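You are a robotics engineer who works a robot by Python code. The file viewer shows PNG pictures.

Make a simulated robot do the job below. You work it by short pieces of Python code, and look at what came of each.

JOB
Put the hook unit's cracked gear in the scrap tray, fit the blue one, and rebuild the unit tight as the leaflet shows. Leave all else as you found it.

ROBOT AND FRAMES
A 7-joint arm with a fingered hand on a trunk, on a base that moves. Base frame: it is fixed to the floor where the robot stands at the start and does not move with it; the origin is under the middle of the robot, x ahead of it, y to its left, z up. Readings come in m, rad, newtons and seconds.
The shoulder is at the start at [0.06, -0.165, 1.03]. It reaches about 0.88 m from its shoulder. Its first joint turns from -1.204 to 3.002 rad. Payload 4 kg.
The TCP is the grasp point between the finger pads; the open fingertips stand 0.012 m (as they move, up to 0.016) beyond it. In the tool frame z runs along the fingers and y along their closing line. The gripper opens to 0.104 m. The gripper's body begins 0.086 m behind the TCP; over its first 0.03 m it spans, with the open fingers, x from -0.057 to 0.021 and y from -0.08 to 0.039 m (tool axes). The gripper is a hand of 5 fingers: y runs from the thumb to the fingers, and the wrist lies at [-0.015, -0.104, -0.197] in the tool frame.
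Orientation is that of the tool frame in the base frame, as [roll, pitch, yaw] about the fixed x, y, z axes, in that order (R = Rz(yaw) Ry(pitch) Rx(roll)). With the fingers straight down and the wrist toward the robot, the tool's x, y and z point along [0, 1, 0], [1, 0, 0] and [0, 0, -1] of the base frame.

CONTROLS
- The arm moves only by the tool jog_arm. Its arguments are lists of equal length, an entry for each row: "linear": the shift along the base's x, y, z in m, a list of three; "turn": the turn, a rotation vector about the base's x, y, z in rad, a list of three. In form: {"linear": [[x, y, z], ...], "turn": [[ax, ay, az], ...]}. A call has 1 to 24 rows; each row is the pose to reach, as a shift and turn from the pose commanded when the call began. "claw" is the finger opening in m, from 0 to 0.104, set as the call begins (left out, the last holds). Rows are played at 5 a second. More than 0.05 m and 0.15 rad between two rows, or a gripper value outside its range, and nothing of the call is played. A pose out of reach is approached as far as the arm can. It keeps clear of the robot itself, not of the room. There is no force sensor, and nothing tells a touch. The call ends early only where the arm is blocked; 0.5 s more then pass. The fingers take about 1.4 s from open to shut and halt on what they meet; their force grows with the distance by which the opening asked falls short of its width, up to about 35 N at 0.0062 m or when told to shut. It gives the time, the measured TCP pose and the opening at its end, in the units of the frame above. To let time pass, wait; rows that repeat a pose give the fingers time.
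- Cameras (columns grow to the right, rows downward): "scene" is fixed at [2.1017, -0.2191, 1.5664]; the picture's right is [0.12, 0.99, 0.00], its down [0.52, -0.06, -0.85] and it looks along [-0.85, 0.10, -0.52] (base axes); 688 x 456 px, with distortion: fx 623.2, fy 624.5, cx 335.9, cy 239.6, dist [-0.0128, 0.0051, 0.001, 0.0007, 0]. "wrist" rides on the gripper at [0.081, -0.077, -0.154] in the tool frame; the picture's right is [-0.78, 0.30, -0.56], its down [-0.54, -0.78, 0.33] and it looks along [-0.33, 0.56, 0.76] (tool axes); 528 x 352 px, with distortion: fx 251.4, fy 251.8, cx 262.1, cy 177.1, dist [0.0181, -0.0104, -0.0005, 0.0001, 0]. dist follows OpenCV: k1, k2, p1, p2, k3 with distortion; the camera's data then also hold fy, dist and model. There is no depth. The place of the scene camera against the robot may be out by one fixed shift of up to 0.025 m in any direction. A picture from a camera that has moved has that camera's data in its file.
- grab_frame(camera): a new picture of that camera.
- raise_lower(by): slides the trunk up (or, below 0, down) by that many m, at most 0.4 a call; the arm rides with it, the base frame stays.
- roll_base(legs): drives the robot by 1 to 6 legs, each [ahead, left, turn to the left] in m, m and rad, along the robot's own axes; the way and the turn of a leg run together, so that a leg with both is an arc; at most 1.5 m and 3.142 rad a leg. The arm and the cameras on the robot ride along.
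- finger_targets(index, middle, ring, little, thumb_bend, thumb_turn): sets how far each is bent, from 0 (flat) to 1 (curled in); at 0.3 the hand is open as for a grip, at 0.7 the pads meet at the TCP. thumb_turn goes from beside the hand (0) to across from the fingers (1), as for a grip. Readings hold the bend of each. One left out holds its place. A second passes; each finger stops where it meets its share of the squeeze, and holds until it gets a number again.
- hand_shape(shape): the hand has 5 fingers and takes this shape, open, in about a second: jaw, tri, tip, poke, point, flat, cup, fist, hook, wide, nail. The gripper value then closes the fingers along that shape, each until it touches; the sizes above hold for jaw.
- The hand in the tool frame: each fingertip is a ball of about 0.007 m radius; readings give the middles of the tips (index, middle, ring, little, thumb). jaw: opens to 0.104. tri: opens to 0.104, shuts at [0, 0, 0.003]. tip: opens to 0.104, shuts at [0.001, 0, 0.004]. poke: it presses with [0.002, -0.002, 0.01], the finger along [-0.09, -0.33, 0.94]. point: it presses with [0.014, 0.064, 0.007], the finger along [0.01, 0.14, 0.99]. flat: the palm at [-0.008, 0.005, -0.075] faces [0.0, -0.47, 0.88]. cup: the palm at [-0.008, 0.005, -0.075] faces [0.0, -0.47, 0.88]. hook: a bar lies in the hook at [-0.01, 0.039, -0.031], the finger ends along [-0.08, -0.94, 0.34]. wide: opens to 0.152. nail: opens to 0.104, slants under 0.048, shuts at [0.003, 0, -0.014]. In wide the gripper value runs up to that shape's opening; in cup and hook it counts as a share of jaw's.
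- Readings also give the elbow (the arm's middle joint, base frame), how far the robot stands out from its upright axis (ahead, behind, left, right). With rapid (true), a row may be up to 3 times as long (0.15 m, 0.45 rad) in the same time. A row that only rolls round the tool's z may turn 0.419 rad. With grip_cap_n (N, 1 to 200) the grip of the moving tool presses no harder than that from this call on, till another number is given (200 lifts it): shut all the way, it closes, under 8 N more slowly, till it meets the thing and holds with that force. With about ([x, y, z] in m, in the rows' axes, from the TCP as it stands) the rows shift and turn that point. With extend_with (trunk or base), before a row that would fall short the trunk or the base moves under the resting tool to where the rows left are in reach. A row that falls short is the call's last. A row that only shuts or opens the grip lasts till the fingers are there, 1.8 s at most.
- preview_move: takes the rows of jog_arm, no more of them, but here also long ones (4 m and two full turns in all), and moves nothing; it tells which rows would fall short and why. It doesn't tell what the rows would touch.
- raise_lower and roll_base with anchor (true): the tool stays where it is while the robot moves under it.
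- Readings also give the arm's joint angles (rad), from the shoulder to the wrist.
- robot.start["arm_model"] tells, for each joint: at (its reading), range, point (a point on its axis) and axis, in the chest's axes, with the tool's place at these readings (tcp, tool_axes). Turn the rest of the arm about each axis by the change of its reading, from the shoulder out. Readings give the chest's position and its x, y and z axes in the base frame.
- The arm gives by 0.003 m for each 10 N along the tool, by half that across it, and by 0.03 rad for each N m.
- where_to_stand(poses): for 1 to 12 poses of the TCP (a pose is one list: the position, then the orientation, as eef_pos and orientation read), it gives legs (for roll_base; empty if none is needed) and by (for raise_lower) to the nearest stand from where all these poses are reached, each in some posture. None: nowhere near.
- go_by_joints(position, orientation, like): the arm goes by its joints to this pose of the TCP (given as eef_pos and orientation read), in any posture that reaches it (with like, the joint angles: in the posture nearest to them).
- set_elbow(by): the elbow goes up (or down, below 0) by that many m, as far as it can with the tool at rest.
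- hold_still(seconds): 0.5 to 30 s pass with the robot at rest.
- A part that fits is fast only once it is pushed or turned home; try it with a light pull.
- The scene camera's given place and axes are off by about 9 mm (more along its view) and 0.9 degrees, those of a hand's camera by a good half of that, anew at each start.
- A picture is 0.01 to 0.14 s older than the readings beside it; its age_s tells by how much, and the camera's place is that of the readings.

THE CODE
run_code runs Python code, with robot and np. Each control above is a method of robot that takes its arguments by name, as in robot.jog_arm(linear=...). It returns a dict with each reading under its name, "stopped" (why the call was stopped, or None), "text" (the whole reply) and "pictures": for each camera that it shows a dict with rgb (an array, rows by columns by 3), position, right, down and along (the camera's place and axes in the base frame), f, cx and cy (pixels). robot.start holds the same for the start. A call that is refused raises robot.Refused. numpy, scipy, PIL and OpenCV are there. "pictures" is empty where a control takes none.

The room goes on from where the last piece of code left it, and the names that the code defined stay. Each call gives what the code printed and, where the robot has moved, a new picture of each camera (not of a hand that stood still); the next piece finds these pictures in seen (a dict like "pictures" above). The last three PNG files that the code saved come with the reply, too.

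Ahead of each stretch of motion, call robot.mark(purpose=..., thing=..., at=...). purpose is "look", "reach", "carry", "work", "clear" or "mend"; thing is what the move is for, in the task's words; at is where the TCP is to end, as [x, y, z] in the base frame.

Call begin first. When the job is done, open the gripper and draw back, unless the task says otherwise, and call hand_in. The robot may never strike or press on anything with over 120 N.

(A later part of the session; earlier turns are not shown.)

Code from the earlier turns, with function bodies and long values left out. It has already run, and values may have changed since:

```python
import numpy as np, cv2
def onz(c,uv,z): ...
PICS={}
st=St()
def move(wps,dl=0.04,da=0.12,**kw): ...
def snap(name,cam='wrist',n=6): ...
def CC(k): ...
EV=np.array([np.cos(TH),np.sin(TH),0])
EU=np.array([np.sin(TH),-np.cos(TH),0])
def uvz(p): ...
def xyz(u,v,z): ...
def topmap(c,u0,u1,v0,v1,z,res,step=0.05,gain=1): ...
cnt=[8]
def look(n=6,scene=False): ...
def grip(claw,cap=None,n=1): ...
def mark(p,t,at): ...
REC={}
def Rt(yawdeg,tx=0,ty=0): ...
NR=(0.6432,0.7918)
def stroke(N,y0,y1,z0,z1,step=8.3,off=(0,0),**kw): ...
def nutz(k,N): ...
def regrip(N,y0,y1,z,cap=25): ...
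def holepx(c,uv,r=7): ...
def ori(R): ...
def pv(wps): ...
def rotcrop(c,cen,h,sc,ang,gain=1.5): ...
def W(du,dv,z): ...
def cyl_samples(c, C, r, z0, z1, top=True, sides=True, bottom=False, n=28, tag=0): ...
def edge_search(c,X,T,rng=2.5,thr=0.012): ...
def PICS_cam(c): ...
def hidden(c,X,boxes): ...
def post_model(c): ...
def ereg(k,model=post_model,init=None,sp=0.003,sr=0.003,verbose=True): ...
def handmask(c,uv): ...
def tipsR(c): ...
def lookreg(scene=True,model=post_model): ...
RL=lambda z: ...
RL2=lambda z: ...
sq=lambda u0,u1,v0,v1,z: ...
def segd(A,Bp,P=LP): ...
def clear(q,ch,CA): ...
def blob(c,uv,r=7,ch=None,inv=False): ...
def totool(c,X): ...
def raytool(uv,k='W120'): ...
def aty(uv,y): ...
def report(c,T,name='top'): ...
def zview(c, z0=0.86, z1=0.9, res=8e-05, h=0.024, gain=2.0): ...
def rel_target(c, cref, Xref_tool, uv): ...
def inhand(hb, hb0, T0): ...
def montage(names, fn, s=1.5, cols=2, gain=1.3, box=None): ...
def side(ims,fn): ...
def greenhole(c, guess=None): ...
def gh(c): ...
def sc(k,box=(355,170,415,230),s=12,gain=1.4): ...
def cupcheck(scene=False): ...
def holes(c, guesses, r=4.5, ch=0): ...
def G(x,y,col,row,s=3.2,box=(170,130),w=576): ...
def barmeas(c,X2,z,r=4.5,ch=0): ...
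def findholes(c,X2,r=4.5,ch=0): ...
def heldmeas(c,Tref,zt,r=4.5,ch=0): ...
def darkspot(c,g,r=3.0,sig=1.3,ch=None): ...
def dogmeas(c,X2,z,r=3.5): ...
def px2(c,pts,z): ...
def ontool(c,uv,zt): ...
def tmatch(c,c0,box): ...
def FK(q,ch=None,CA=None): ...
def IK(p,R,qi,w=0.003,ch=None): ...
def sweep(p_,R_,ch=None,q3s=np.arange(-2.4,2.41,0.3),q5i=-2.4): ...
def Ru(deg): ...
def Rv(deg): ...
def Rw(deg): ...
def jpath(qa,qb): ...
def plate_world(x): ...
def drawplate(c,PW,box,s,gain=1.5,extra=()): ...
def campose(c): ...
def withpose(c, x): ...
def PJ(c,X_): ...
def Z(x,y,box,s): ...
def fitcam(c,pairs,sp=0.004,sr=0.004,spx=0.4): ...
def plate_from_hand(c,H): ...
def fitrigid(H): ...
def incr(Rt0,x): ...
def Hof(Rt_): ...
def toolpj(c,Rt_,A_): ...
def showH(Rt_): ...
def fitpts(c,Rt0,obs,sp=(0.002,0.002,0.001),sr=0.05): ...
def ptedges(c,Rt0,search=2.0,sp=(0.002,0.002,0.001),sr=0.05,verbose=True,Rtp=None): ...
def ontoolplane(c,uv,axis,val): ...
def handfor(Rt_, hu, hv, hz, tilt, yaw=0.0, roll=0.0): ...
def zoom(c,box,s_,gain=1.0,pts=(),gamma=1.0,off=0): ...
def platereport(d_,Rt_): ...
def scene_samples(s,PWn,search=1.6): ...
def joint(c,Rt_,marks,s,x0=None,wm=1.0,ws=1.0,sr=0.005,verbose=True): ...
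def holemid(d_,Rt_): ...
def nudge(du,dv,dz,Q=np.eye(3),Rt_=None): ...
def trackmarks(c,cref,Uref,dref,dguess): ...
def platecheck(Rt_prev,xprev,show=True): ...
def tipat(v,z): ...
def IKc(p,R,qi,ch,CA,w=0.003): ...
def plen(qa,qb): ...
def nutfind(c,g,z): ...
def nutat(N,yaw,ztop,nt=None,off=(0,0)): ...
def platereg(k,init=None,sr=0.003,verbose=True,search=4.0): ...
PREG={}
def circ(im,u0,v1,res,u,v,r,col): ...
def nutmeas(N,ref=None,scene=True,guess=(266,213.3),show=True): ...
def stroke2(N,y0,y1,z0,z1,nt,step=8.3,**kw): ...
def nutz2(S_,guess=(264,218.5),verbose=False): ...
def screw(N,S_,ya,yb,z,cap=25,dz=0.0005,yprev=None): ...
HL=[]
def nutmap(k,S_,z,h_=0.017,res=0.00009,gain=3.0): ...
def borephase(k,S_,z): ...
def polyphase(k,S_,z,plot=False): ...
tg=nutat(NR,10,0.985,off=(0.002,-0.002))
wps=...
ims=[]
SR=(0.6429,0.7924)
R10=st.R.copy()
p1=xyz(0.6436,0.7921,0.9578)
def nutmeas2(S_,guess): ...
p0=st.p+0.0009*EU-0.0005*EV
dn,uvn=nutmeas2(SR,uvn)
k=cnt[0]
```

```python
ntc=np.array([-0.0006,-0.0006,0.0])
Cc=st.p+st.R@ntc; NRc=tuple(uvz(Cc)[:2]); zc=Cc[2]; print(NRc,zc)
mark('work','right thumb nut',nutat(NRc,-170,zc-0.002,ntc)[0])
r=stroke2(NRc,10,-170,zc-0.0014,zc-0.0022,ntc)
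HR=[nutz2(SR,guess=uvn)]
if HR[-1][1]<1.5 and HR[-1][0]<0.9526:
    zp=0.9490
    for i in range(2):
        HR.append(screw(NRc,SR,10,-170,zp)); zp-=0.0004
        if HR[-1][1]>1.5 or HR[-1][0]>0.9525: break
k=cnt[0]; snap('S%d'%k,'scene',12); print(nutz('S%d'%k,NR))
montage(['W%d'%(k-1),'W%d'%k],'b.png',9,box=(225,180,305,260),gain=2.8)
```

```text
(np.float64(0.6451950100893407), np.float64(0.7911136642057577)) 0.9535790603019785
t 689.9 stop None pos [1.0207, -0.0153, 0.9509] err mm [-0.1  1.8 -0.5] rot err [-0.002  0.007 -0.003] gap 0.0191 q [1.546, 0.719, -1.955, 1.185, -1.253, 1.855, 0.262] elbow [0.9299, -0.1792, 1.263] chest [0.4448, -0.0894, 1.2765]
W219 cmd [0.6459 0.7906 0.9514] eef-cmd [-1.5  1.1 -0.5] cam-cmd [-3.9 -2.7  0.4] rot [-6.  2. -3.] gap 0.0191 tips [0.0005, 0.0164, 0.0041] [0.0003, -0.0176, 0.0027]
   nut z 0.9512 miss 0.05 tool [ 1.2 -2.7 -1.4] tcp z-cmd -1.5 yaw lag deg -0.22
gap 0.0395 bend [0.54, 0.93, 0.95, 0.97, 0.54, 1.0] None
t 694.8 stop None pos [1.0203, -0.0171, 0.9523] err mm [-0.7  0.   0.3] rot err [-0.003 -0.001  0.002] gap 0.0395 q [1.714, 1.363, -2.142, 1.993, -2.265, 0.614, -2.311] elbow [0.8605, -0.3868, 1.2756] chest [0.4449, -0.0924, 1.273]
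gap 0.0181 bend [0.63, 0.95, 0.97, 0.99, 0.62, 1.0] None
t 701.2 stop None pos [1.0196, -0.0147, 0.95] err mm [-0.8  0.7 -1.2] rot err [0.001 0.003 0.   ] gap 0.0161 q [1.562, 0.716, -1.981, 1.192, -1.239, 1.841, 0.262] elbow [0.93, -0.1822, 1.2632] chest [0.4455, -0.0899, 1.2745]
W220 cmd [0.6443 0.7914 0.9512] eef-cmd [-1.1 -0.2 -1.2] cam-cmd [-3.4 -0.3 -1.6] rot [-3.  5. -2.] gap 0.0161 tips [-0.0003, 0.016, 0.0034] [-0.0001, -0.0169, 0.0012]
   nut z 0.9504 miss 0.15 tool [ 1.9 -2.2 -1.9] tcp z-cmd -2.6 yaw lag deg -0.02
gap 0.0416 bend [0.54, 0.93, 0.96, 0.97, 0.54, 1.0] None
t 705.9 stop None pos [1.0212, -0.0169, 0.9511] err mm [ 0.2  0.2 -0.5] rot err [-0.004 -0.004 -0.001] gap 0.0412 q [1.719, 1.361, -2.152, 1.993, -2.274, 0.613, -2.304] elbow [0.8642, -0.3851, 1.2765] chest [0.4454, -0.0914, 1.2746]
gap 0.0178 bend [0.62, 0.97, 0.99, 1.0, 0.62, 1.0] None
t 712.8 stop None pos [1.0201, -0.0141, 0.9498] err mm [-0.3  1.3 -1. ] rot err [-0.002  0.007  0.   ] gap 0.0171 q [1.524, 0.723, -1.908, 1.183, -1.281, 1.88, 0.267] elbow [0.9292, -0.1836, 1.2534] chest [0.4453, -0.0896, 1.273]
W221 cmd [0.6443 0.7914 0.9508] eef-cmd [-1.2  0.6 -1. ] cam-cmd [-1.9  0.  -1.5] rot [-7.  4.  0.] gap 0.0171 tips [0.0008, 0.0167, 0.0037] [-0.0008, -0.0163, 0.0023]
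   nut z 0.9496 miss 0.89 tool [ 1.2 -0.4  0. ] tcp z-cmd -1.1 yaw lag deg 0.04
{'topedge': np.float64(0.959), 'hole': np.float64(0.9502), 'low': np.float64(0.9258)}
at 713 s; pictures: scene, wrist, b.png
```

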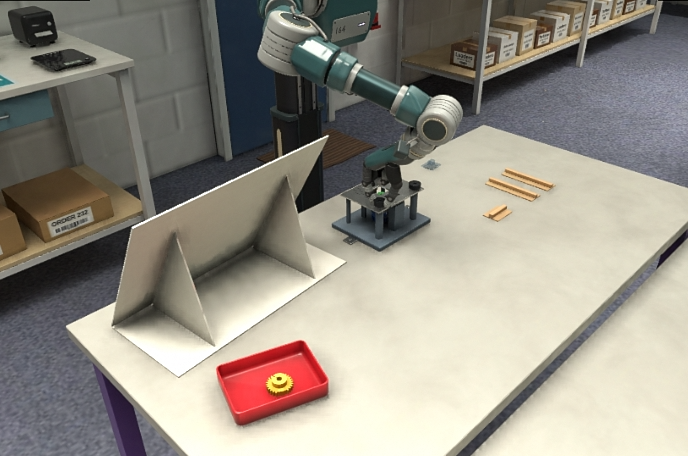

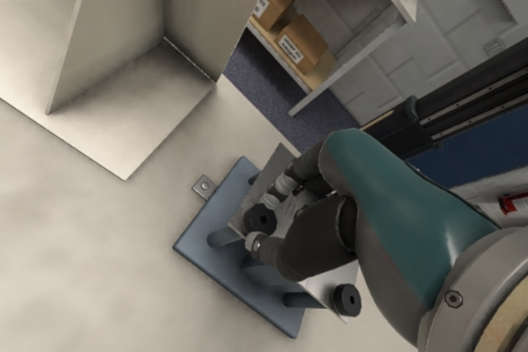

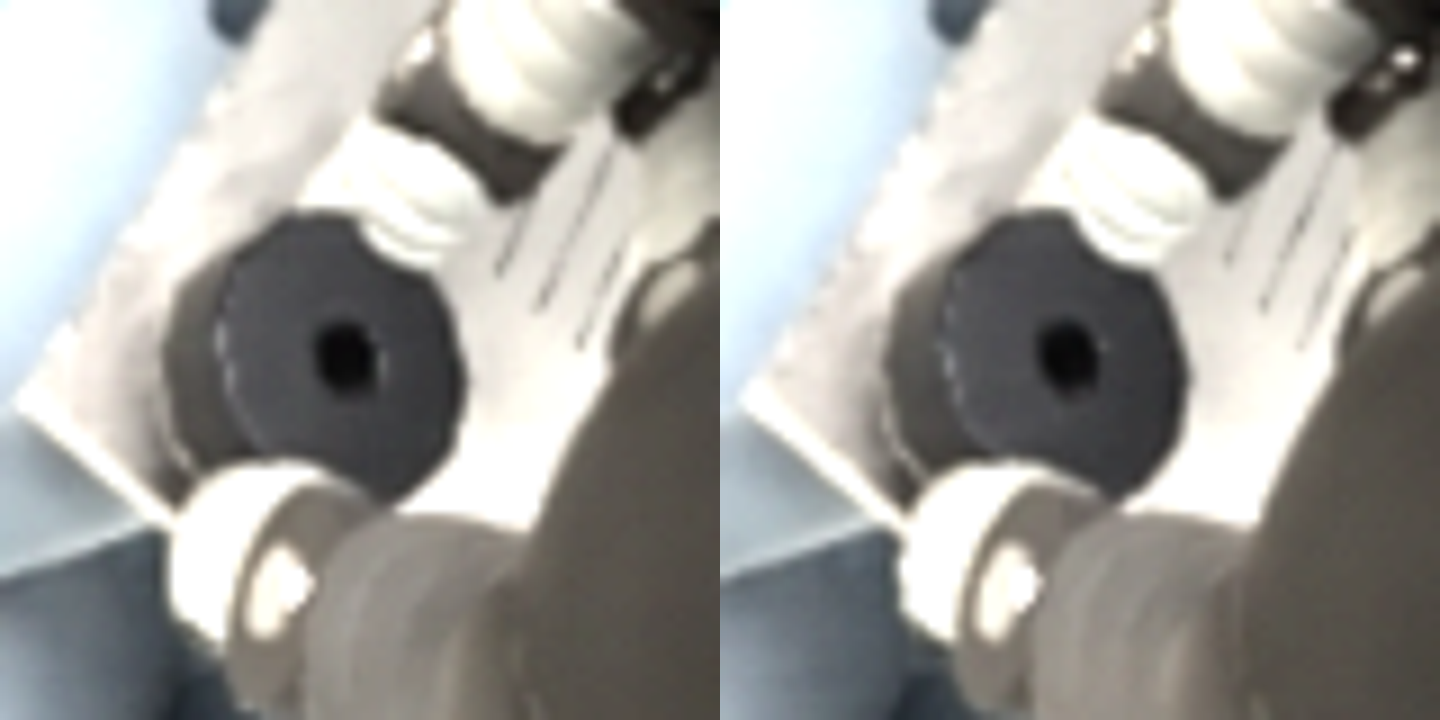

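```python
import inspect
mark('work','right thumb nut',xyz(*NRc,0.947))
for i in range(3):
    HR.append(screw(NRc,SR,10,-170,zp)); zp=max(zp-0.0004,0.9470)
    if HR[-1][2]>0.45: print('resistance'); break
print(HR,zp)
```

```text
gap 0.0424 bend [0.54, 0.93, 0.96, 0.96, 0.53, 1.0] None
t 717.6 stop None pos [1.0208, -0.0154, 0.9516] err mm [-0.2  1.7  0.4] rot err [ 0.001 -0.005  0.003] gap 0.0428 q [1.791, 1.347, -2.239, 1.99, -2.285, 0.59, -2.278] elbow [0.8644, -0.3811, 1.2816] chest [0.4438, -0.091, 1.2746]
gap 0.0197 bend [0.62, 0.97, 0.99, 1.0, 0.63, 1.0] None
t 724.6 stop None pos [1.0209, -0.0142, 0.9495] err mm [ 0.5  1.2 -0.9] rot err [-0.004  0.005  0.001] gap 0.0197 q [1.508, 0.717, -1.904, 1.176, -1.292, 1.869, 0.265] elbow [0.9293, -0.1811, 1.2591] chest [0.4467, -0.091, 1.2799]
W222 cmd [0.6443 0.7914 0.9504] eef-cmd [-0.7  1.2 -0.9] cam-cmd [-3.9 -0.2 -2.1] rot [-6.  1. -1.] gap 0.0197 tips [-0.0006, 0.0168, 0.0025] [0.0001, -0.0159, 0.0019]
   nut z 0.9496 miss 0.11 tool [ 1.5 -1.2 -2. ] tcp z-cmd -2.7 yaw lag deg 0.07
gap 0.0404 bend [0.54, 0.93, 0.97, 0.96, 0.53, 1.0] None
t 729.3 stop None pos [1.0212, -0.0171, 0.9504] err mm [ 0.2  0.  -0.4] rot err [ 0.    -0.005  0.005] gap 0.0399 q [1.738, 1.353, -2.192, 1.986, -2.293, 0.588, -2.281] elbow [0.8666, -0.3842, 1.2834] chest [0.4457, -0.091, 1.278]
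gap 0.0169 bend [0.64, 0.96, 0.98, 0.99, 0.62, 1.0] None
t 735.9 stop None pos [1.0202, -0.0153, 0.9492] err mm [-0.2  0.1 -0.8] rot err [-0.002  0.008  0.003] gap 0.0163 q [1.484, 0.723, -1.874, 1.171, -1.311, 1.874, 0.262] elbow [0.9304, -0.1839, 1.2531] chest [0.4447, -0.0904, 1.2842]
W223 cmd [0.6443 0.7914 0.95  ] eef-cmd [-0.2 -0.1 -0.8] cam-cmd [-1.4 -1.4 -0.8] rot [-5.  5.  1.] gap 0.0163 tips [0.0001, 0.0143, 0.0037] [0.001, -0.0176, 0.0031]
   nut z 0.9493 miss 0.15 tool [ 1.1 -2.6 -1.4] tcp z-cmd -2.0 yaw lag deg 0.15
gap 0.0416 bend [0.54, 0.94, 0.96, 0.97, 0.53, 1.0] None
t 740.6 stop None pos [1.0215, -0.0173, 0.95] err mm [ 0.5 -0.2 -0.4] rot err [-0.  0.  0.] gap 0.0424 q [1.745, 1.344, -2.215, 1.979, -2.306, 0.574, -2.265] elbow [0.8653, -0.3827, 1.2865] chest [0.4459, -0.0917, 1.2835]
gap 0.0212 bend [0.62, 0.94, 0.96, 0.97, 0.62, 1.0] None
t 747.3 stop None pos [1.0199, -0.0145, 0.9475] err mm [-0.5  0.9 -2.1] rot err [0.001 0.003 0.002] gap 0.0177 q [1.518, 0.709, -1.953, 1.168, -1.267, 1.833, 0.253] elbow [0.9304, -0.1782, 1.2665] chest [0.4457, -0.0894, 1.2869]
W224 cmd [0.6443 0.7914 0.9496] eef-cmd [-1.   0.2 -2.1] cam-cmd [-2.  -1.7 -2.4] rot [-3.  3. -1.] gap 0.0177 tips [-0.0002, 0.0162, 0.0039] [-0.0011, -0.0161, 0.0033]
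   nut z 0.9487 miss 0.14 tool [ 1.3 -2.  -2.9] tcp z-cmd -3.7 yaw lag deg 0.08
[(np.float64(0.9511999999999987), np.float64(0.051838738248117605), np.float64(-0.22329955171248894)), (np.float64(0.9503999999999988), np.float64(0.15382985115548614), np.float64(-0.024399801949339016)), (np.float64(0.9495999999999989), np.float64(0.8878075256653278), np.float64(0.041051378249950456)), (np.float64(0.9495999999999989), np.float64(0.10971246778606847), np.float64(0.07406268316207273)), (np.float64(0.9492999999999989), np.float64(0.1534202559943308), np.float64(0.14569994054491608)), (np.float64(0.948699999999999), np.float64(0.13922500489704961), np.float64(0.07697238184513282))] 0.9470000000000002
at 747 s; pictures: scene, wrist
```

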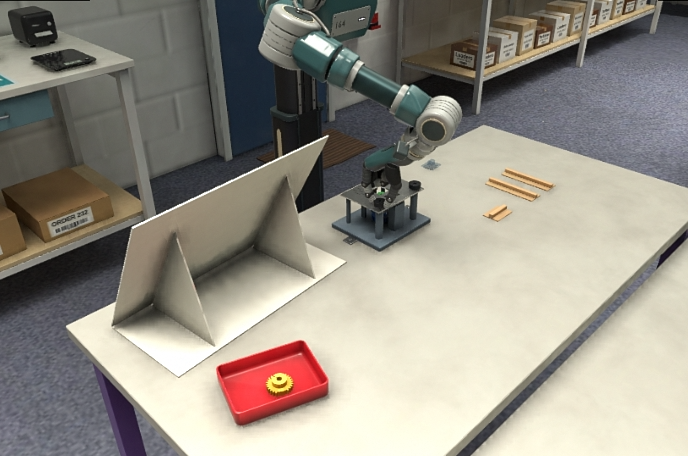

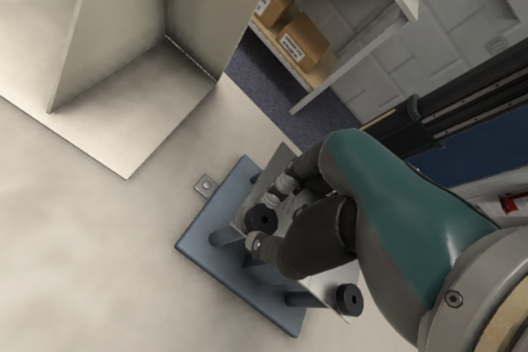

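```python
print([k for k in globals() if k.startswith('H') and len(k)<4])
try: print([tuple(np.round(h,4)) for h in HL])
except Exception as e: print(e)
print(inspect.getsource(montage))
montage(['W219','W220','W221','W222','W223','W224'],'a.png',scale=4,cols=3,gain=1.6,box=(225,165,325,270))
```

```text
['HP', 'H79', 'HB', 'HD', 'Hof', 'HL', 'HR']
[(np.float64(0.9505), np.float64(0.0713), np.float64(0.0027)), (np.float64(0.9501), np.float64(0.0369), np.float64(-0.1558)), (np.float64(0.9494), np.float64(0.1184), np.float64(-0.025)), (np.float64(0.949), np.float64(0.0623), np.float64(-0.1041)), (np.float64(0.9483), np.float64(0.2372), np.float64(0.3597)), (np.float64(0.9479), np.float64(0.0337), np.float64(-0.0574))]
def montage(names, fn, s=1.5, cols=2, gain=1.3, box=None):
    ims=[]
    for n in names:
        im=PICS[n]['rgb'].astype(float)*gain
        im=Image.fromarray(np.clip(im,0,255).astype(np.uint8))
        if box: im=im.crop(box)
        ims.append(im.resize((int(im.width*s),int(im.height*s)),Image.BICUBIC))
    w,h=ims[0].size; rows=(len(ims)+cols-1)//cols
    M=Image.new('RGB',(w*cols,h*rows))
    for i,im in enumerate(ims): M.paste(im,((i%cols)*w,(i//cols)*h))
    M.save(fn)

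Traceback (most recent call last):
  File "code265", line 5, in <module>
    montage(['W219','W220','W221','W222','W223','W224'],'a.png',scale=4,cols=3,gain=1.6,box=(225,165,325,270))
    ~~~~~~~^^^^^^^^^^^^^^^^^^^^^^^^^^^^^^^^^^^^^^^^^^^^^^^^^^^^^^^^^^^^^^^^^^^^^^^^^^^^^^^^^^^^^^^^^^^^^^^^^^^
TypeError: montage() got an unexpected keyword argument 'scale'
at 747 s; pictures: none, as the robot has not moved
```

```python
montage(['W219','W220','W221','W222','W223','W224'],'a.png',s=4,cols=3,gain=1.8,box=(225,165,325,270))
```

```text
at 747 s; pictures: a.png
```

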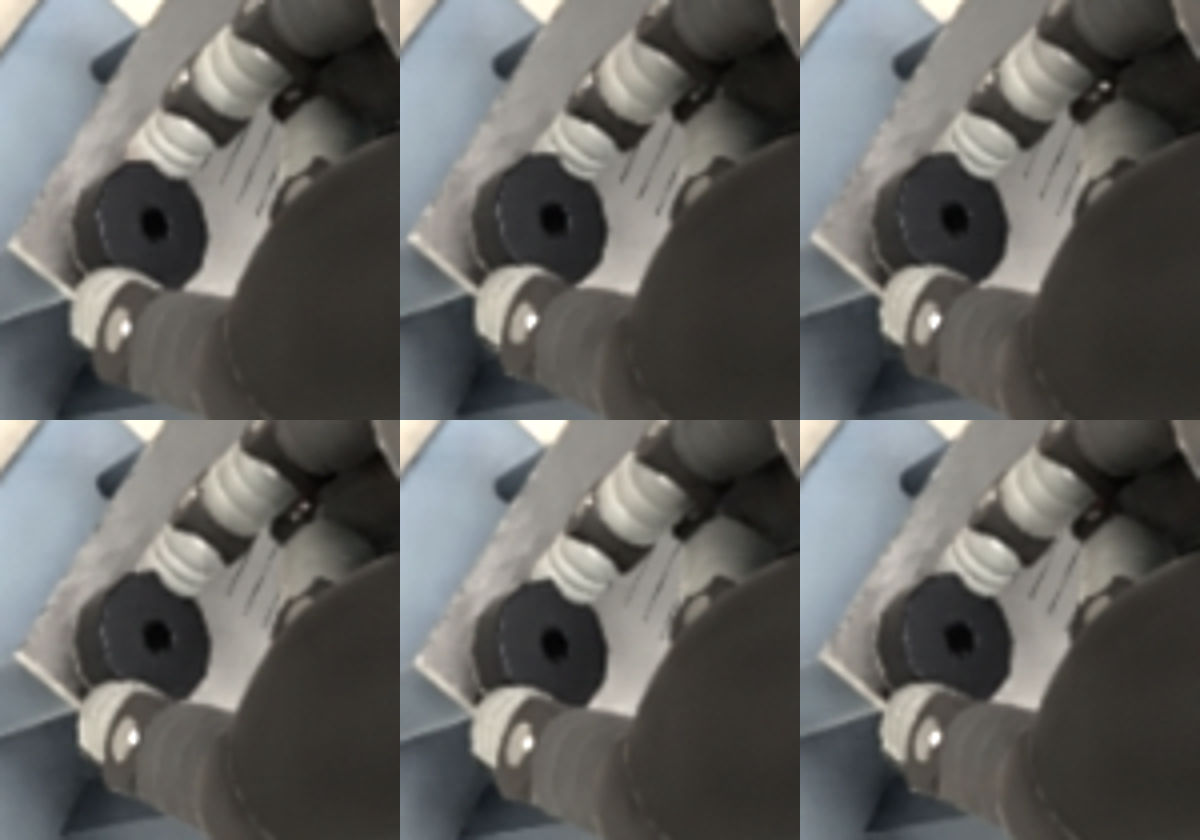

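```python
for i in range(2):
    HR.append(screw(NRc,SR,10,-170,zp)); zp=max(zp-0.0004,0.9470)
    polyphase('W%d'%cnt[0],SR,HR[-1][0])
    if HR[-1][2]>0.45: print('resistance'); break
print(np.round(HR,4),zp)
polyphase('W35',NR,0.9475)
```

```text
gap 0.0388 bend [0.54, 0.93, 0.96, 0.96, 0.54, 1.0] None
t 752.2 stop None pos [1.0218, -0.0169, 0.9495] err mm [ 0.8  0.2 -0.5] rot err [-0.004 -0.004  0.003] gap 0.0388 q [1.724, 1.346, -2.187, 1.979, -2.304, 0.586, -2.271] elbow [0.8635, -0.3842, 1.2841] chest [0.4453, -0.0913, 1.2806]
gap 0.0181 bend [0.62, 0.97, 0.99, 1.0, 0.62, 1.0] None
t 758.9 stop None pos [1.0194, -0.0137, 0.9482] err mm [-1.   1.7 -1. ] rot err [-0.001  0.009  0.   ] gap 0.0178 q [1.504, 0.719, -1.902, 1.175, -1.29, 1.868, 0.264] elbow [0.9259, -0.1821, 1.2552] chest [0.4458, -0.0886, 1.281]
W225 cmd [0.6443 0.7914 0.9492] eef-cmd [-2.   0.3 -1. ] cam-cmd [-4.  -1.1 -0.4] rot [-6.  4.  1.] gap 0.0178 tips [-0.0001, 0.0169, 0.0041] [0.0002, -0.017, 0.0019]
   nut z 0.9482 miss 0.13 tool [ 2.4 -1.9 -2.1] tcp z-cmd -3.0 yaw lag deg -0.03
   W225 yaw -170.0 flat phase world 22, in hand 12, contrast 0.81 n 63
gap 0.0406 bend [0.53, 0.94, 0.96, 0.97, 0.53, 1.0] None
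t 763.6 stop None pos [1.0215, -0.016, 0.9492] err mm [ 0.5  1.1 -0.8] rot err [-0.003 -0.001  0.003] gap 0.0399 q [1.747, 1.346, -2.203, 1.981, -2.288, 0.588, -2.279] elbow [0.8654, -0.3839, 1.2799] chest [0.4451, -0.0911, 1.2767]
gap 0.0197 bend [0.62, 0.94, 0.97, 0.97, 0.61, 1.0] None
t 769.9 stop None pos [1.02, -0.0143, 0.9484] err mm [-0.4  1.1 -0.8] rot err [-0.     0.007  0.001] gap 0.0162 q [1.494, 0.719, -1.887, 1.173, -1.3, 1.873, 0.262] elbow [0.9293, -0.1798, 1.2562] chest [0.4449, -0.0893, 1.2818]
W226 cmd [0.6443 0.7914 0.9492] eef-cmd [-1.1  0.4 -0.8] cam-cmd [-3.4 -1.6 -1.4] rot [-9.  4.  1.] gap 0.0162 tips [0.0012, 0.0165, 0.0046] [0.0003, -0.0171, 0.0021]
   nut z 0.9475 miss 0.3 tool [ 1.8 -2.  -1.1] tcp z-cmd -2.7 yaw lag deg 0.04
   W226 yaw -170.0 flat phase world 28, in hand 18, contrast 0.76 n 63
[[ 0.9512  0.0518 -0.2233]
 [ 0.9504  0.1538 -0.0244]
 [ 0.9496  0.8878  0.0411]
 [ 0.9496  0.1097  0.0741]
 [ 0.9493  0.1534  0.1457]
 [ 0.9487  0.1392  0.077 ]
 [ 0.9482  0.1302 -0.0342]
 [ 0.9475  0.3012  0.0381]] 0.947
   W35 yaw -170.6 flat phase world 14, in hand 5, contrast 1.05 n 63
at 770 s; pictures: scene, wrist
```

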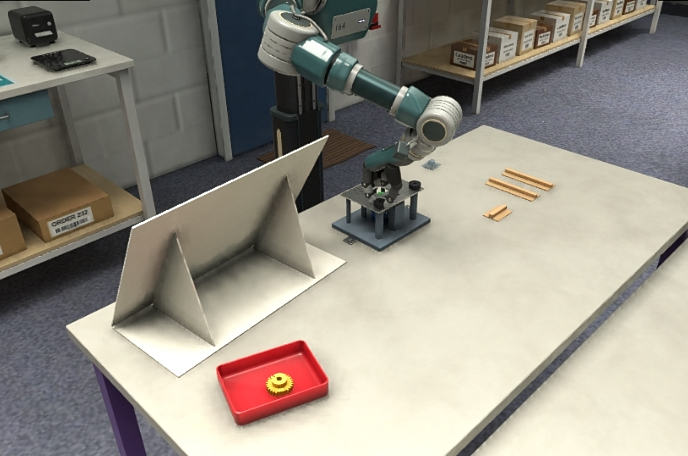

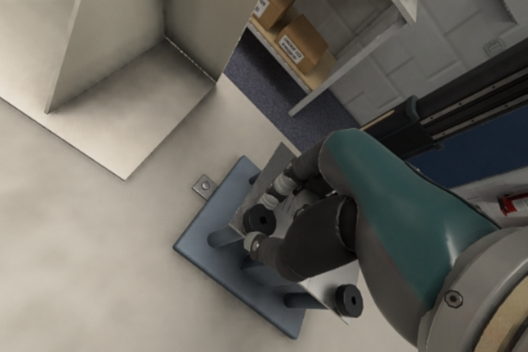

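```python
regrip(NRc,-170,10,0.9468,25)
h=nutz2(SR); polyphase('W%d'%cnt[0],SR,0.9476)
stroke(NRc,10,-35,0.9468,0.9468)
h=nutz2(SR); polyphase('W%d'%cnt[0],SR,0.9476)
```

```text
gap 0.0398 bend [0.54, 0.93, 0.96, 0.96, 0.54, 1.0] None
t 774.9 stop None pos [1.0217, -0.0157, 0.9491] err mm [ 0.7  1.4 -0.7] rot err [ 0.004 -0.002  0.002] gap 0.0397 q [1.726, 1.353, -2.18, 1.981, -2.286, 0.585, -2.288] elbow [0.8641, -0.3838, 1.2787] chest [0.4451, -0.0922, 1.2788]
gap 0.0178 bend [0.62, 0.95, 0.98, 0.99, 0.62, 1.0] None
W227 cmd [0.6461 0.7909 0.9498] eef-cmd [-0.8  1.4 -0.8] cam-cmd [-0.9  2.2 -1.7] rot [4. 0. 3.] gap 0.0178 tips [0.0002, 0.0169, 0.0044] [-0.0002, -0.0184, 0.0035]
   nut z 0.9482 miss 0.44 tool [ 1.2 -2.1 -0.6] tcp z-cmd -2.1 yaw lag deg 0.2
   W227 yaw 10.2 flat phase world 28, in hand 18, contrast 0.87 n 63
t 778.2 stop None pos [1.0206, -0.0182, 0.9484] err mm [ 0.2 -1.1 -1.4] rot err [ 0.004 -0.002 -0.002] gap 0.0182 q [1.574, 1.176, -2.021, 2.068, -2.522, 1.258, -1.333] elbow [0.8931, -0.3297, 1.2684] chest [0.4452, -0.0919, 1.2782]
W228 cmd [0.6456 0.7903 0.9498] eef-cmd [ 1.  -0.5 -1.4] cam-cmd [ 0.8 -0.7 -1.4] rot [ 1. -1. -2.] gap 0.0182 tips [0.0029, 0.0158, 0.0059] [0.0009, -0.0174, 0.0026]
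   nut z 0.947 miss 0.84 tool [ 2.2 -2.1  0.1] tcp z-cmd -2.6 yaw lag deg 0.0
   W228 yaw -35.0 flat phase world 10, in hand 15, contrast 0.93 n 63
at 778 s; pictures: scene, wrist
```

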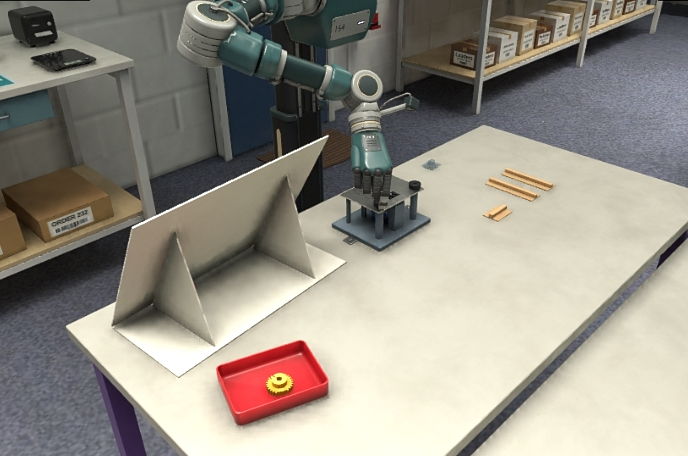

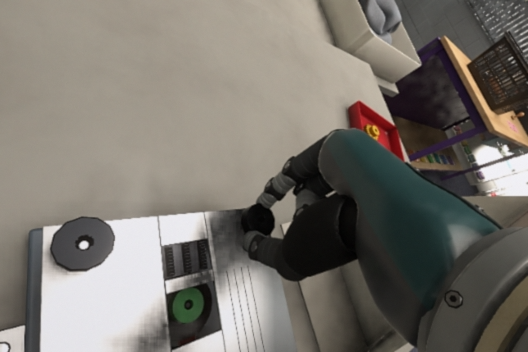

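```python
stroke(NRc,-35,-75,0.9468,0.9468)
h=nutz2(SR); polyphase('W%d'%cnt[0],SR,0.9476)
montage(['W226','W227','W228','W229'],'a.png',s=5,cols=2,gain=2.2,box=(225,175,315,265))
```

```text
t 779.8 stop None pos [1.0199, -0.0165, 0.948] err mm [-0.   0.2 -1.8] rot err [ 0.002 -0.     0.002] gap 0.0158 q [1.499, 0.951, -1.916, 1.895, -2.25, 1.681, -0.782] elbow [0.9226, -0.2589, 1.2597] chest [0.4463, -0.0909, 1.2837]
W229 cmd [0.645  0.7902 0.9498] eef-cmd [-0.1  0.1 -1.8] cam-cmd [-1.2 -0.3 -2.2] rot [1. 1. 1.] gap 0.0158 tips [-0.0005, 0.016, 0.0046] [-0.0009, -0.0174, 0.0017]
   nut z 0.9487 miss 0.15 tool [ 1.  -1.6 -1.2] tcp z-cmd -2.2 yaw lag deg -0.0
   W229 yaw -75.0 flat phase world 2, in hand 17, contrast 0.89 n 63
at 780 s; pictures: scene, wrist, a.png
```

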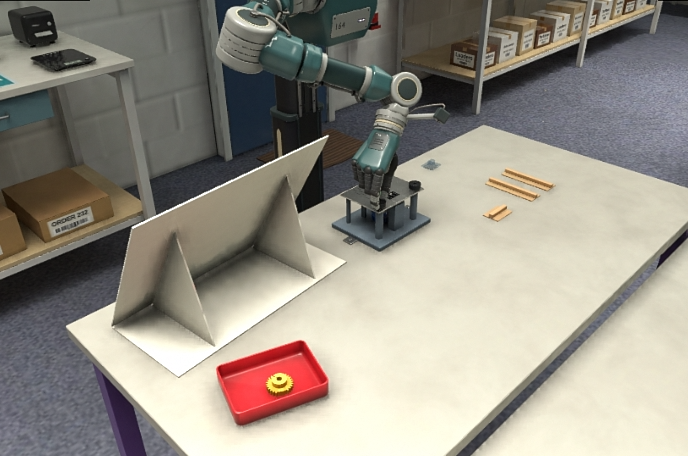

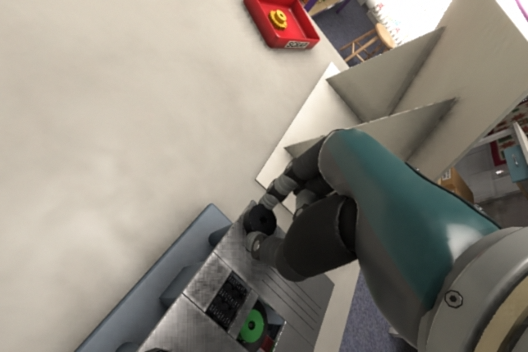

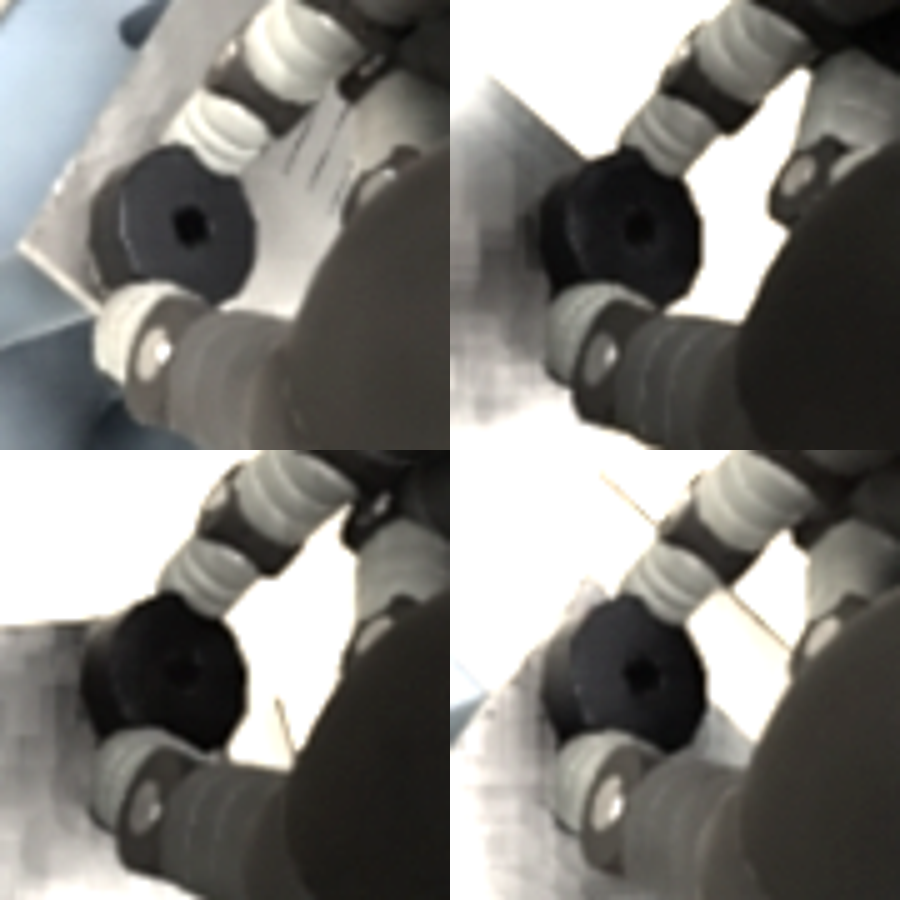

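```python
stroke(NRc,-75,-120,0.9468,0.9468)
h=nutz2(SR); polyphase('W%d'%cnt[0],SR,0.9476)
```

```text
t 781.7 stop None pos [1.0162, -0.0153, 0.9497] err mm [-3.7  0.7 -0.1] rot err [-0.009  0.008  0.005] gap 0.0155 q [1.529, 0.763, -1.941, 1.543, -1.761, 1.841, -0.257] elbow [0.927, -0.1958, 1.2652] chest [0.4433, -0.0903, 1.2856]
W230 cmd [0.6444 0.7906 0.9498] eef-cmd [-2.8 -2.5 -0.1] cam-cmd [-3.4 -5.6 -2.5] rot [-12.  -4.   6.] gap 0.0155 tips [-0.0013, 0.015, 0.0037] [-0.0009, -0.0174, 0.0017]
   nut z 0.9477 miss 0.51 tool [ 4.9 -1.8  0.4] tcp z-cmd -1.5 yaw lag deg 0.26
   W230 yaw -119.7 flat phase world 11, in hand 11, contrast 0.67 n 63
at 782 s; pictures: scene, wrist
```

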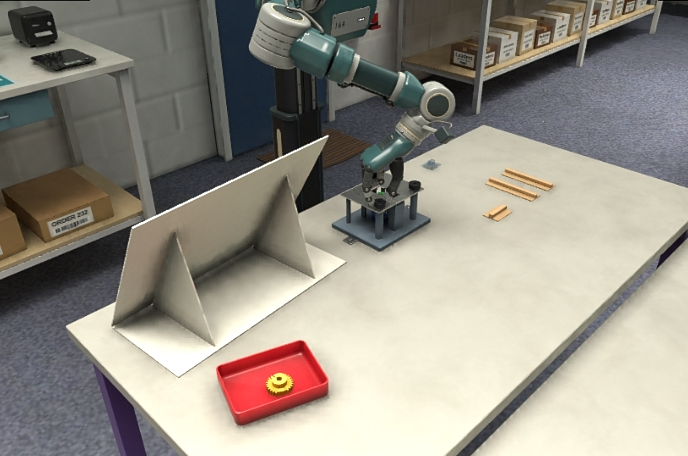

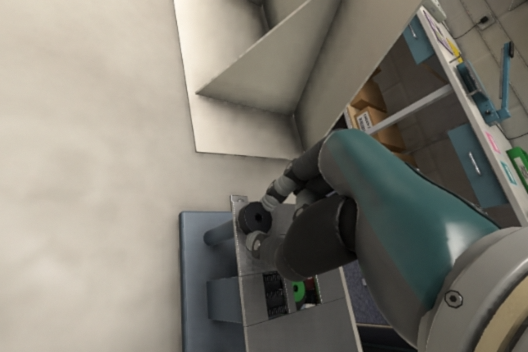

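```python
grip(0.036)
grip(0.0,200)
h=nutz2(SR); polyphase('W%d'%cnt[0],SR,0.9476)
stroke(NRc,-120,-138,0.9468,0.9468,step=5)
h=nutz2(SR); polyphase('W%d'%cnt[0],SR,0.9476)
montage(['W229','W230','W231','W232'],'a.png',s=5,cols=2,gain=2.2,box=(225,175,315,265))
```

```text
gap 0.0386 bend [0.55, 0.94, 0.96, 0.97, 0.55, 1.0] None
gap 0.0201 bend [0.62, 0.95, 0.97, 0.98, 0.62, 1.0] None
W231 cmd [0.6444 0.7906 0.9498] eef-cmd [-0.2 -0.9 -0.1] cam-cmd [-2.6 -1.1 -1. ] rot [-5.  6. -0.] gap 0.0201 tips [-0.0002, 0.0158, 0.0038] [0.0008, -0.017, 0.0024]
   nut z 0.9479 miss 1.45 tool [-0.  -2.   1.2] tcp z-cmd -0.6 yaw lag deg -0.22
   W231 yaw -120.2 flat phase world 8, in hand 8, contrast 1.05 n 63
t 786.0 stop None pos [1.0226, -0.0157, 0.9497] err mm [ 2.6  0.  -0.1] rot err [-0.001  0.001 -0.001] gap 0.0173 q [1.513, 0.728, -1.93, 1.384, -1.592, 1.852, -0.07] elbow [0.9285, -0.1839, 1.2709] chest [0.4457, -0.0892, 1.2908]
W232 cmd [0.6443 0.7909 0.9498] eef-cmd [ 1.6  2.1 -0.1] cam-cmd [-0.8  0.4 -1.1] rot [-1. -1. -1.] gap 0.0173 tips [0.0017, 0.0175, 0.0043] [-0.0049, -0.0168, 0.0016]
   nut z 0.9493 miss 0.38 tool [-0.7 -1.2 -0.3] tcp z-cmd -0.8 yaw lag deg -0.09
   W232 yaw -138.1 flat phase world 9, in hand 27, contrast 0.74 n 63
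at 786 s; pictures: scene, wrist, a.png
```

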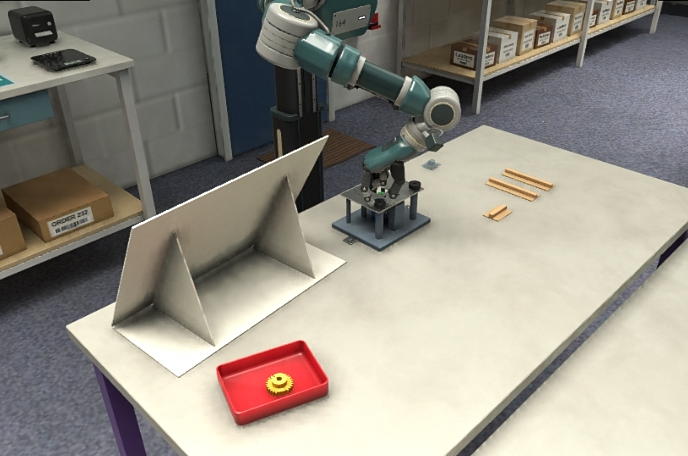

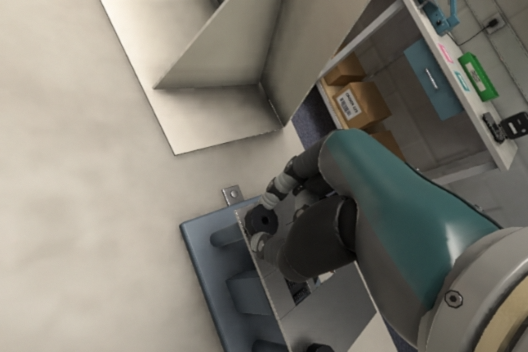

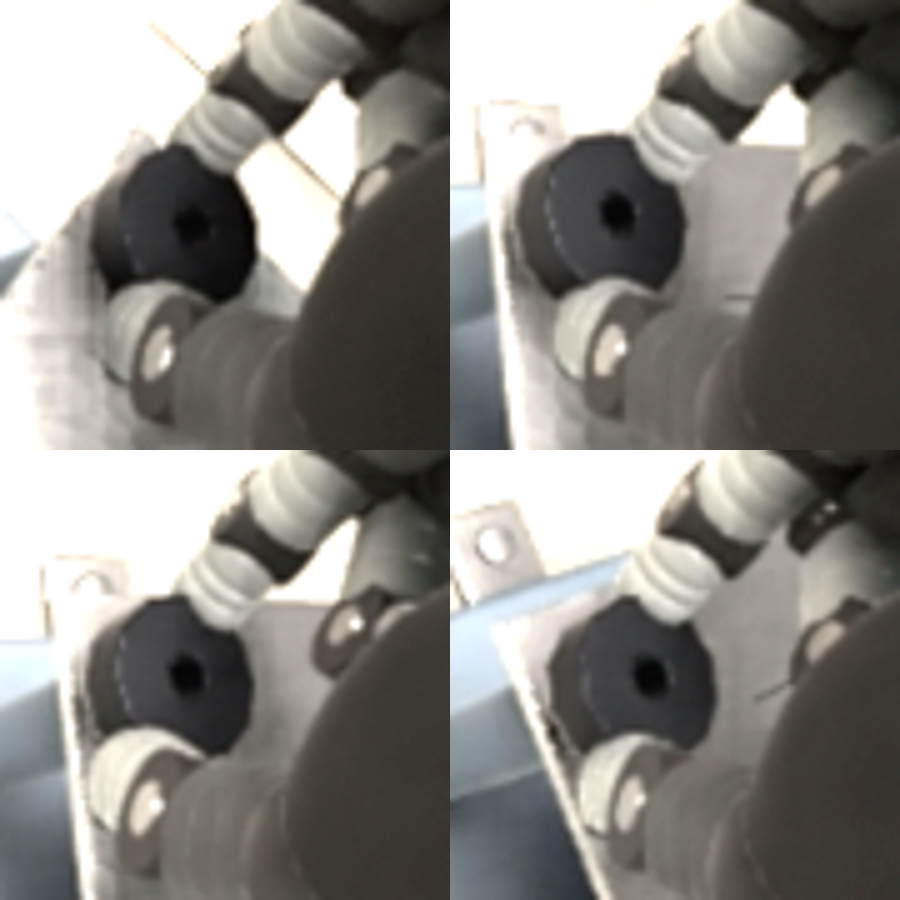

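```python
print(REC['lid'])
for k in ['W9','W10','W11','W12','W13','W14','W15','W16']:
    if k in PICS:
        c=PICS[k]
        print(k, {kk:(np.round(uvz(c[kk]),4) if kk in('tcp',) else None) for kk in ['tcp']}, c.get('gap'), np.round(uvz(c['cmd'][0]),4) if 'cmd' in c else None)
montage(['W10','W11','W12','W13','W14','W15'],'a.png',s=1.3,cols=2,gain=1.3)
montage(['W186','W187','W212','W16'],'b.png',s=1.3,cols=2,gain=1.3)
```

```text
{'p': array([ 0.946 , -0.0005,  0.95  ]), 'R': array([[ 0.7849,  0.6181,  0.0432],
       [ 0.6196, -0.783 , -0.0548],
       [ 0.    ,  0.0698, -0.9976]]), 'pic': 12, 'gap': 0.0155, 'spot': array([0.6798, 0.1799, 0.87  ]), 'Rs': array([[ 0.7849,  0.6181,  0.0432],
       [ 0.6196, -0.783 , -0.0548],
       [ 0.    ,  0.0698, -0.9976]]), 'pic_rel': 15}
W9 {'tcp': array([0.5879, 0.7435, 0.9493])} 0.0315 [0.587  0.7425 0.9475]
W10 {'tcp': array([0.5881, 0.7443, 0.9484])} 0.0276 [0.587  0.7425 0.9455]
W11 {'tcp': array([0.5888, 0.7435, 0.9476])} 0.0231 [0.587  0.7425 0.9485]
W12 {'tcp': array([0.5873, 0.7424, 0.951 ])} 0.0155 [0.5865 0.7422 0.95  ]
W13 {'tcp': array([0.5876, 0.7419, 0.9862])} 0.0154 [0.5865 0.7422 0.985 ]
W14 {'tcp': array([0.28  , 0.6453, 0.8696])} 0.0154 [0.28  0.645 0.87 ]
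W15 {'tcp': array([0.2798, 0.6457, 0.8692])} 0.0355 [0.28  0.645 0.87 ]
W16 {'tcp': array([0.5331, 0.7888, 0.9747])} 0.0437 [0.531  0.7902 0.9745]
at 786 s; pictures: a.png, b.png
```

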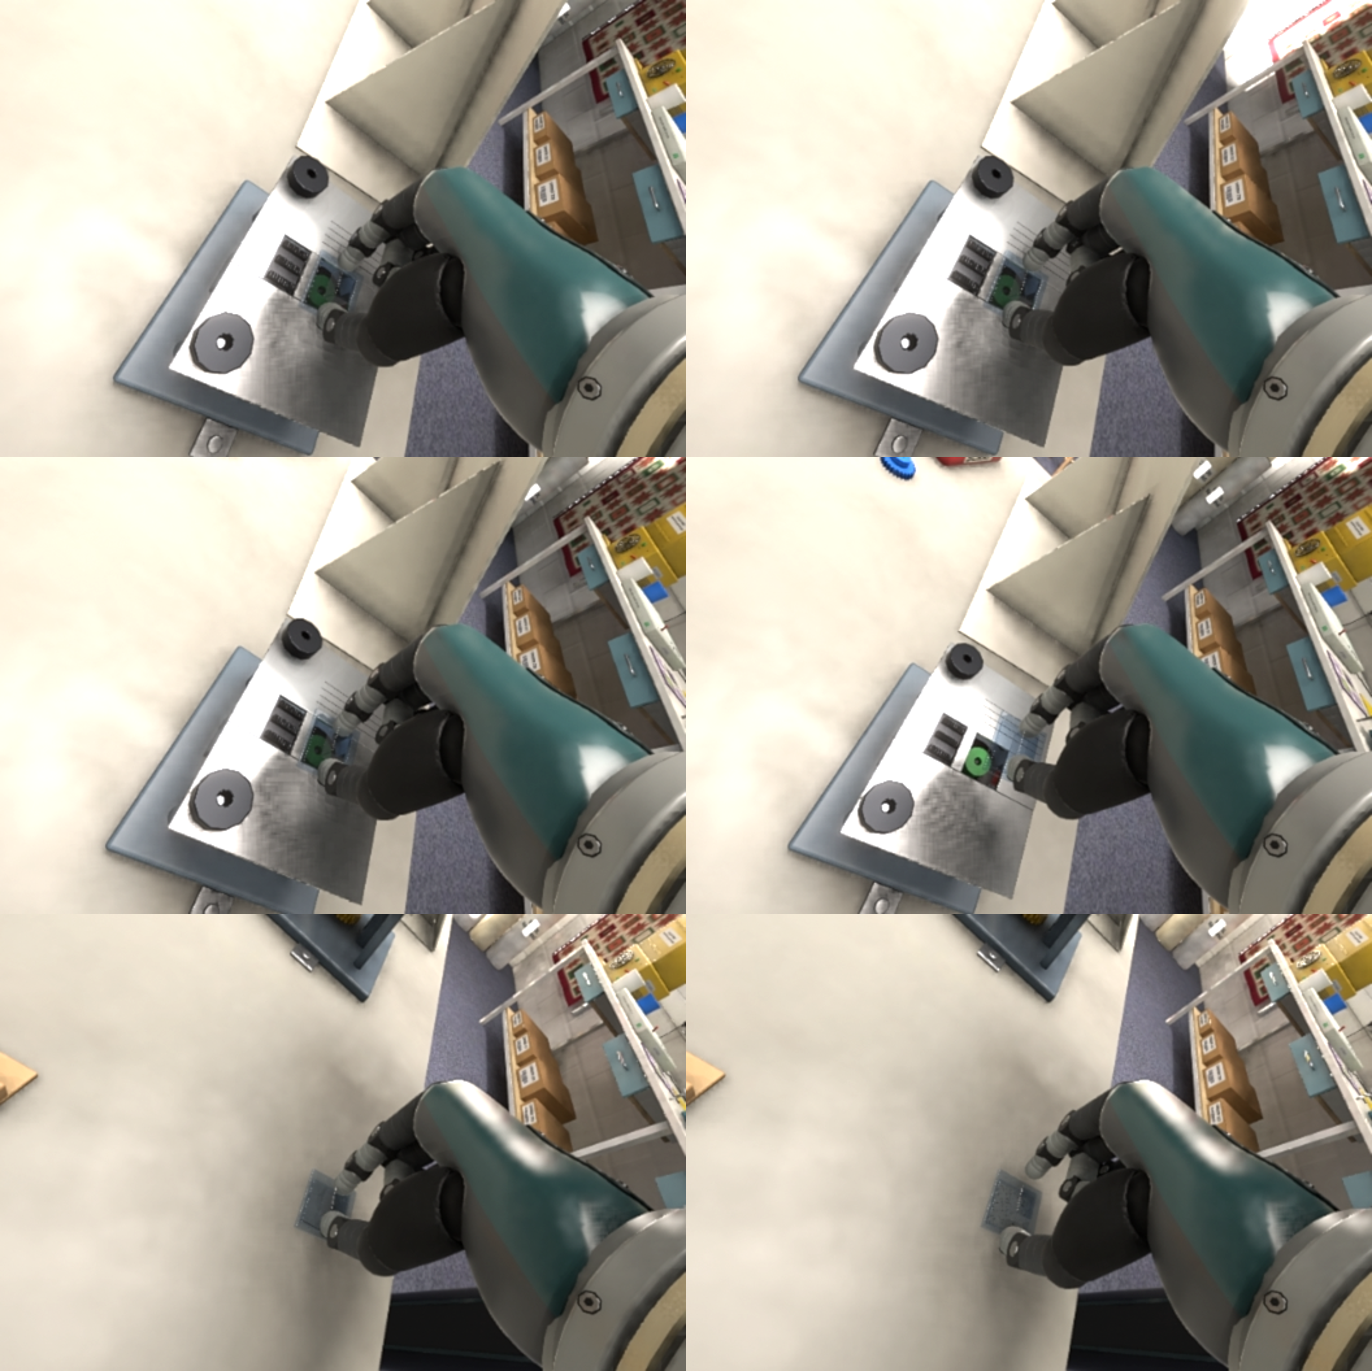

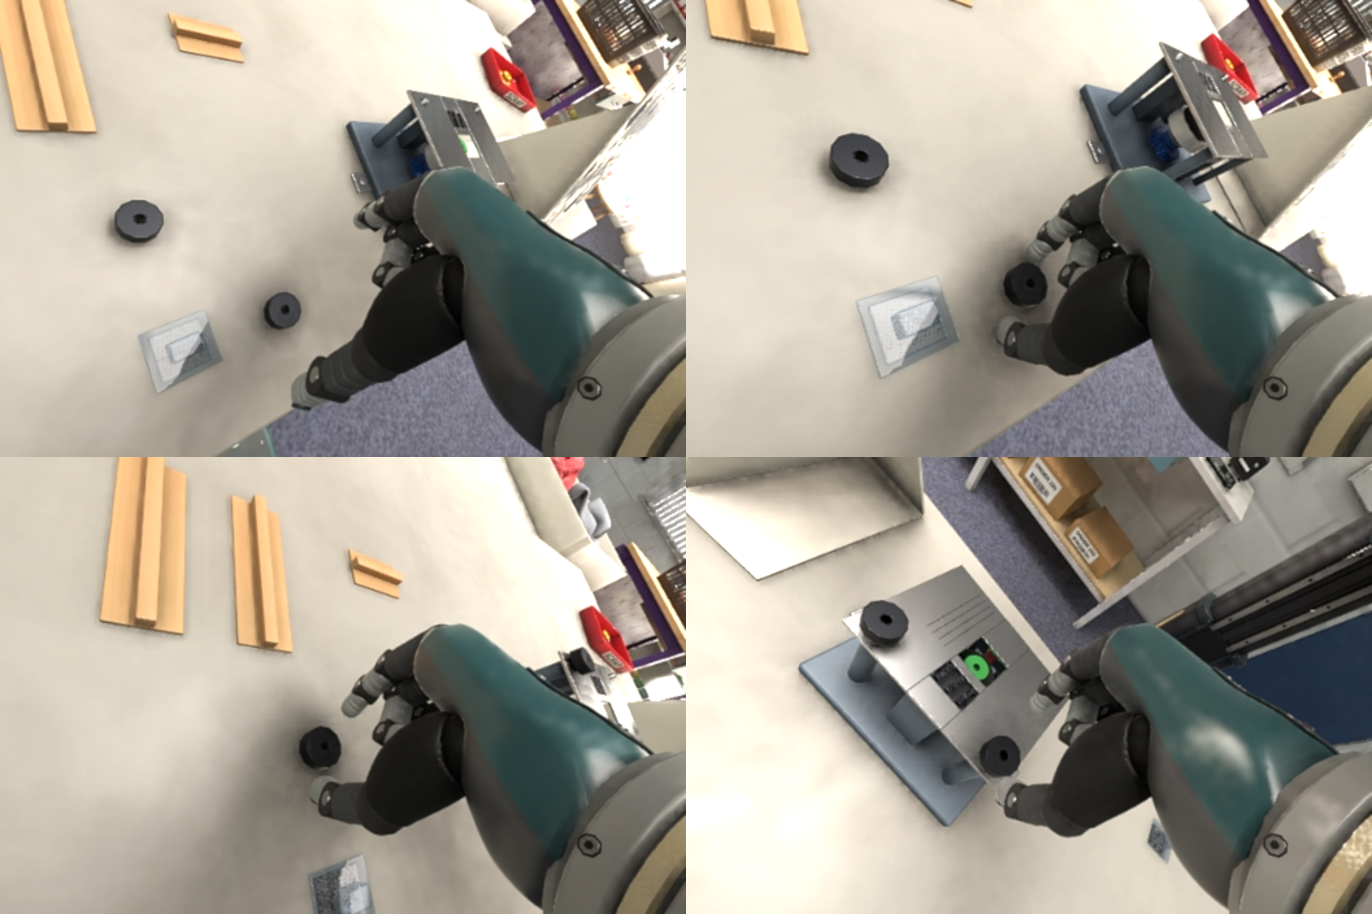

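```python
ims=[zoom(CC('W187'),(120,200,225,300),7,1.2),zoom(CC('W186'),(90,225,185,315),7,1.2)]
side(ims,'a.png')
ims=[zoom(CC('W14'),(215,185,295,265),7,1.4),zoom(CC('W15'),(215,185,295,265),7,1.4)]
side(ims,'b.png')
ims=[zoom(CC('W11'),(215,180,305,265),7,1.2),zoom(CC('W12'),(215,180,305,265),7,1.2)]
side(ims,'c.png')
```

```text
at 786 s; pictures: a.png, b.png, c.png
```

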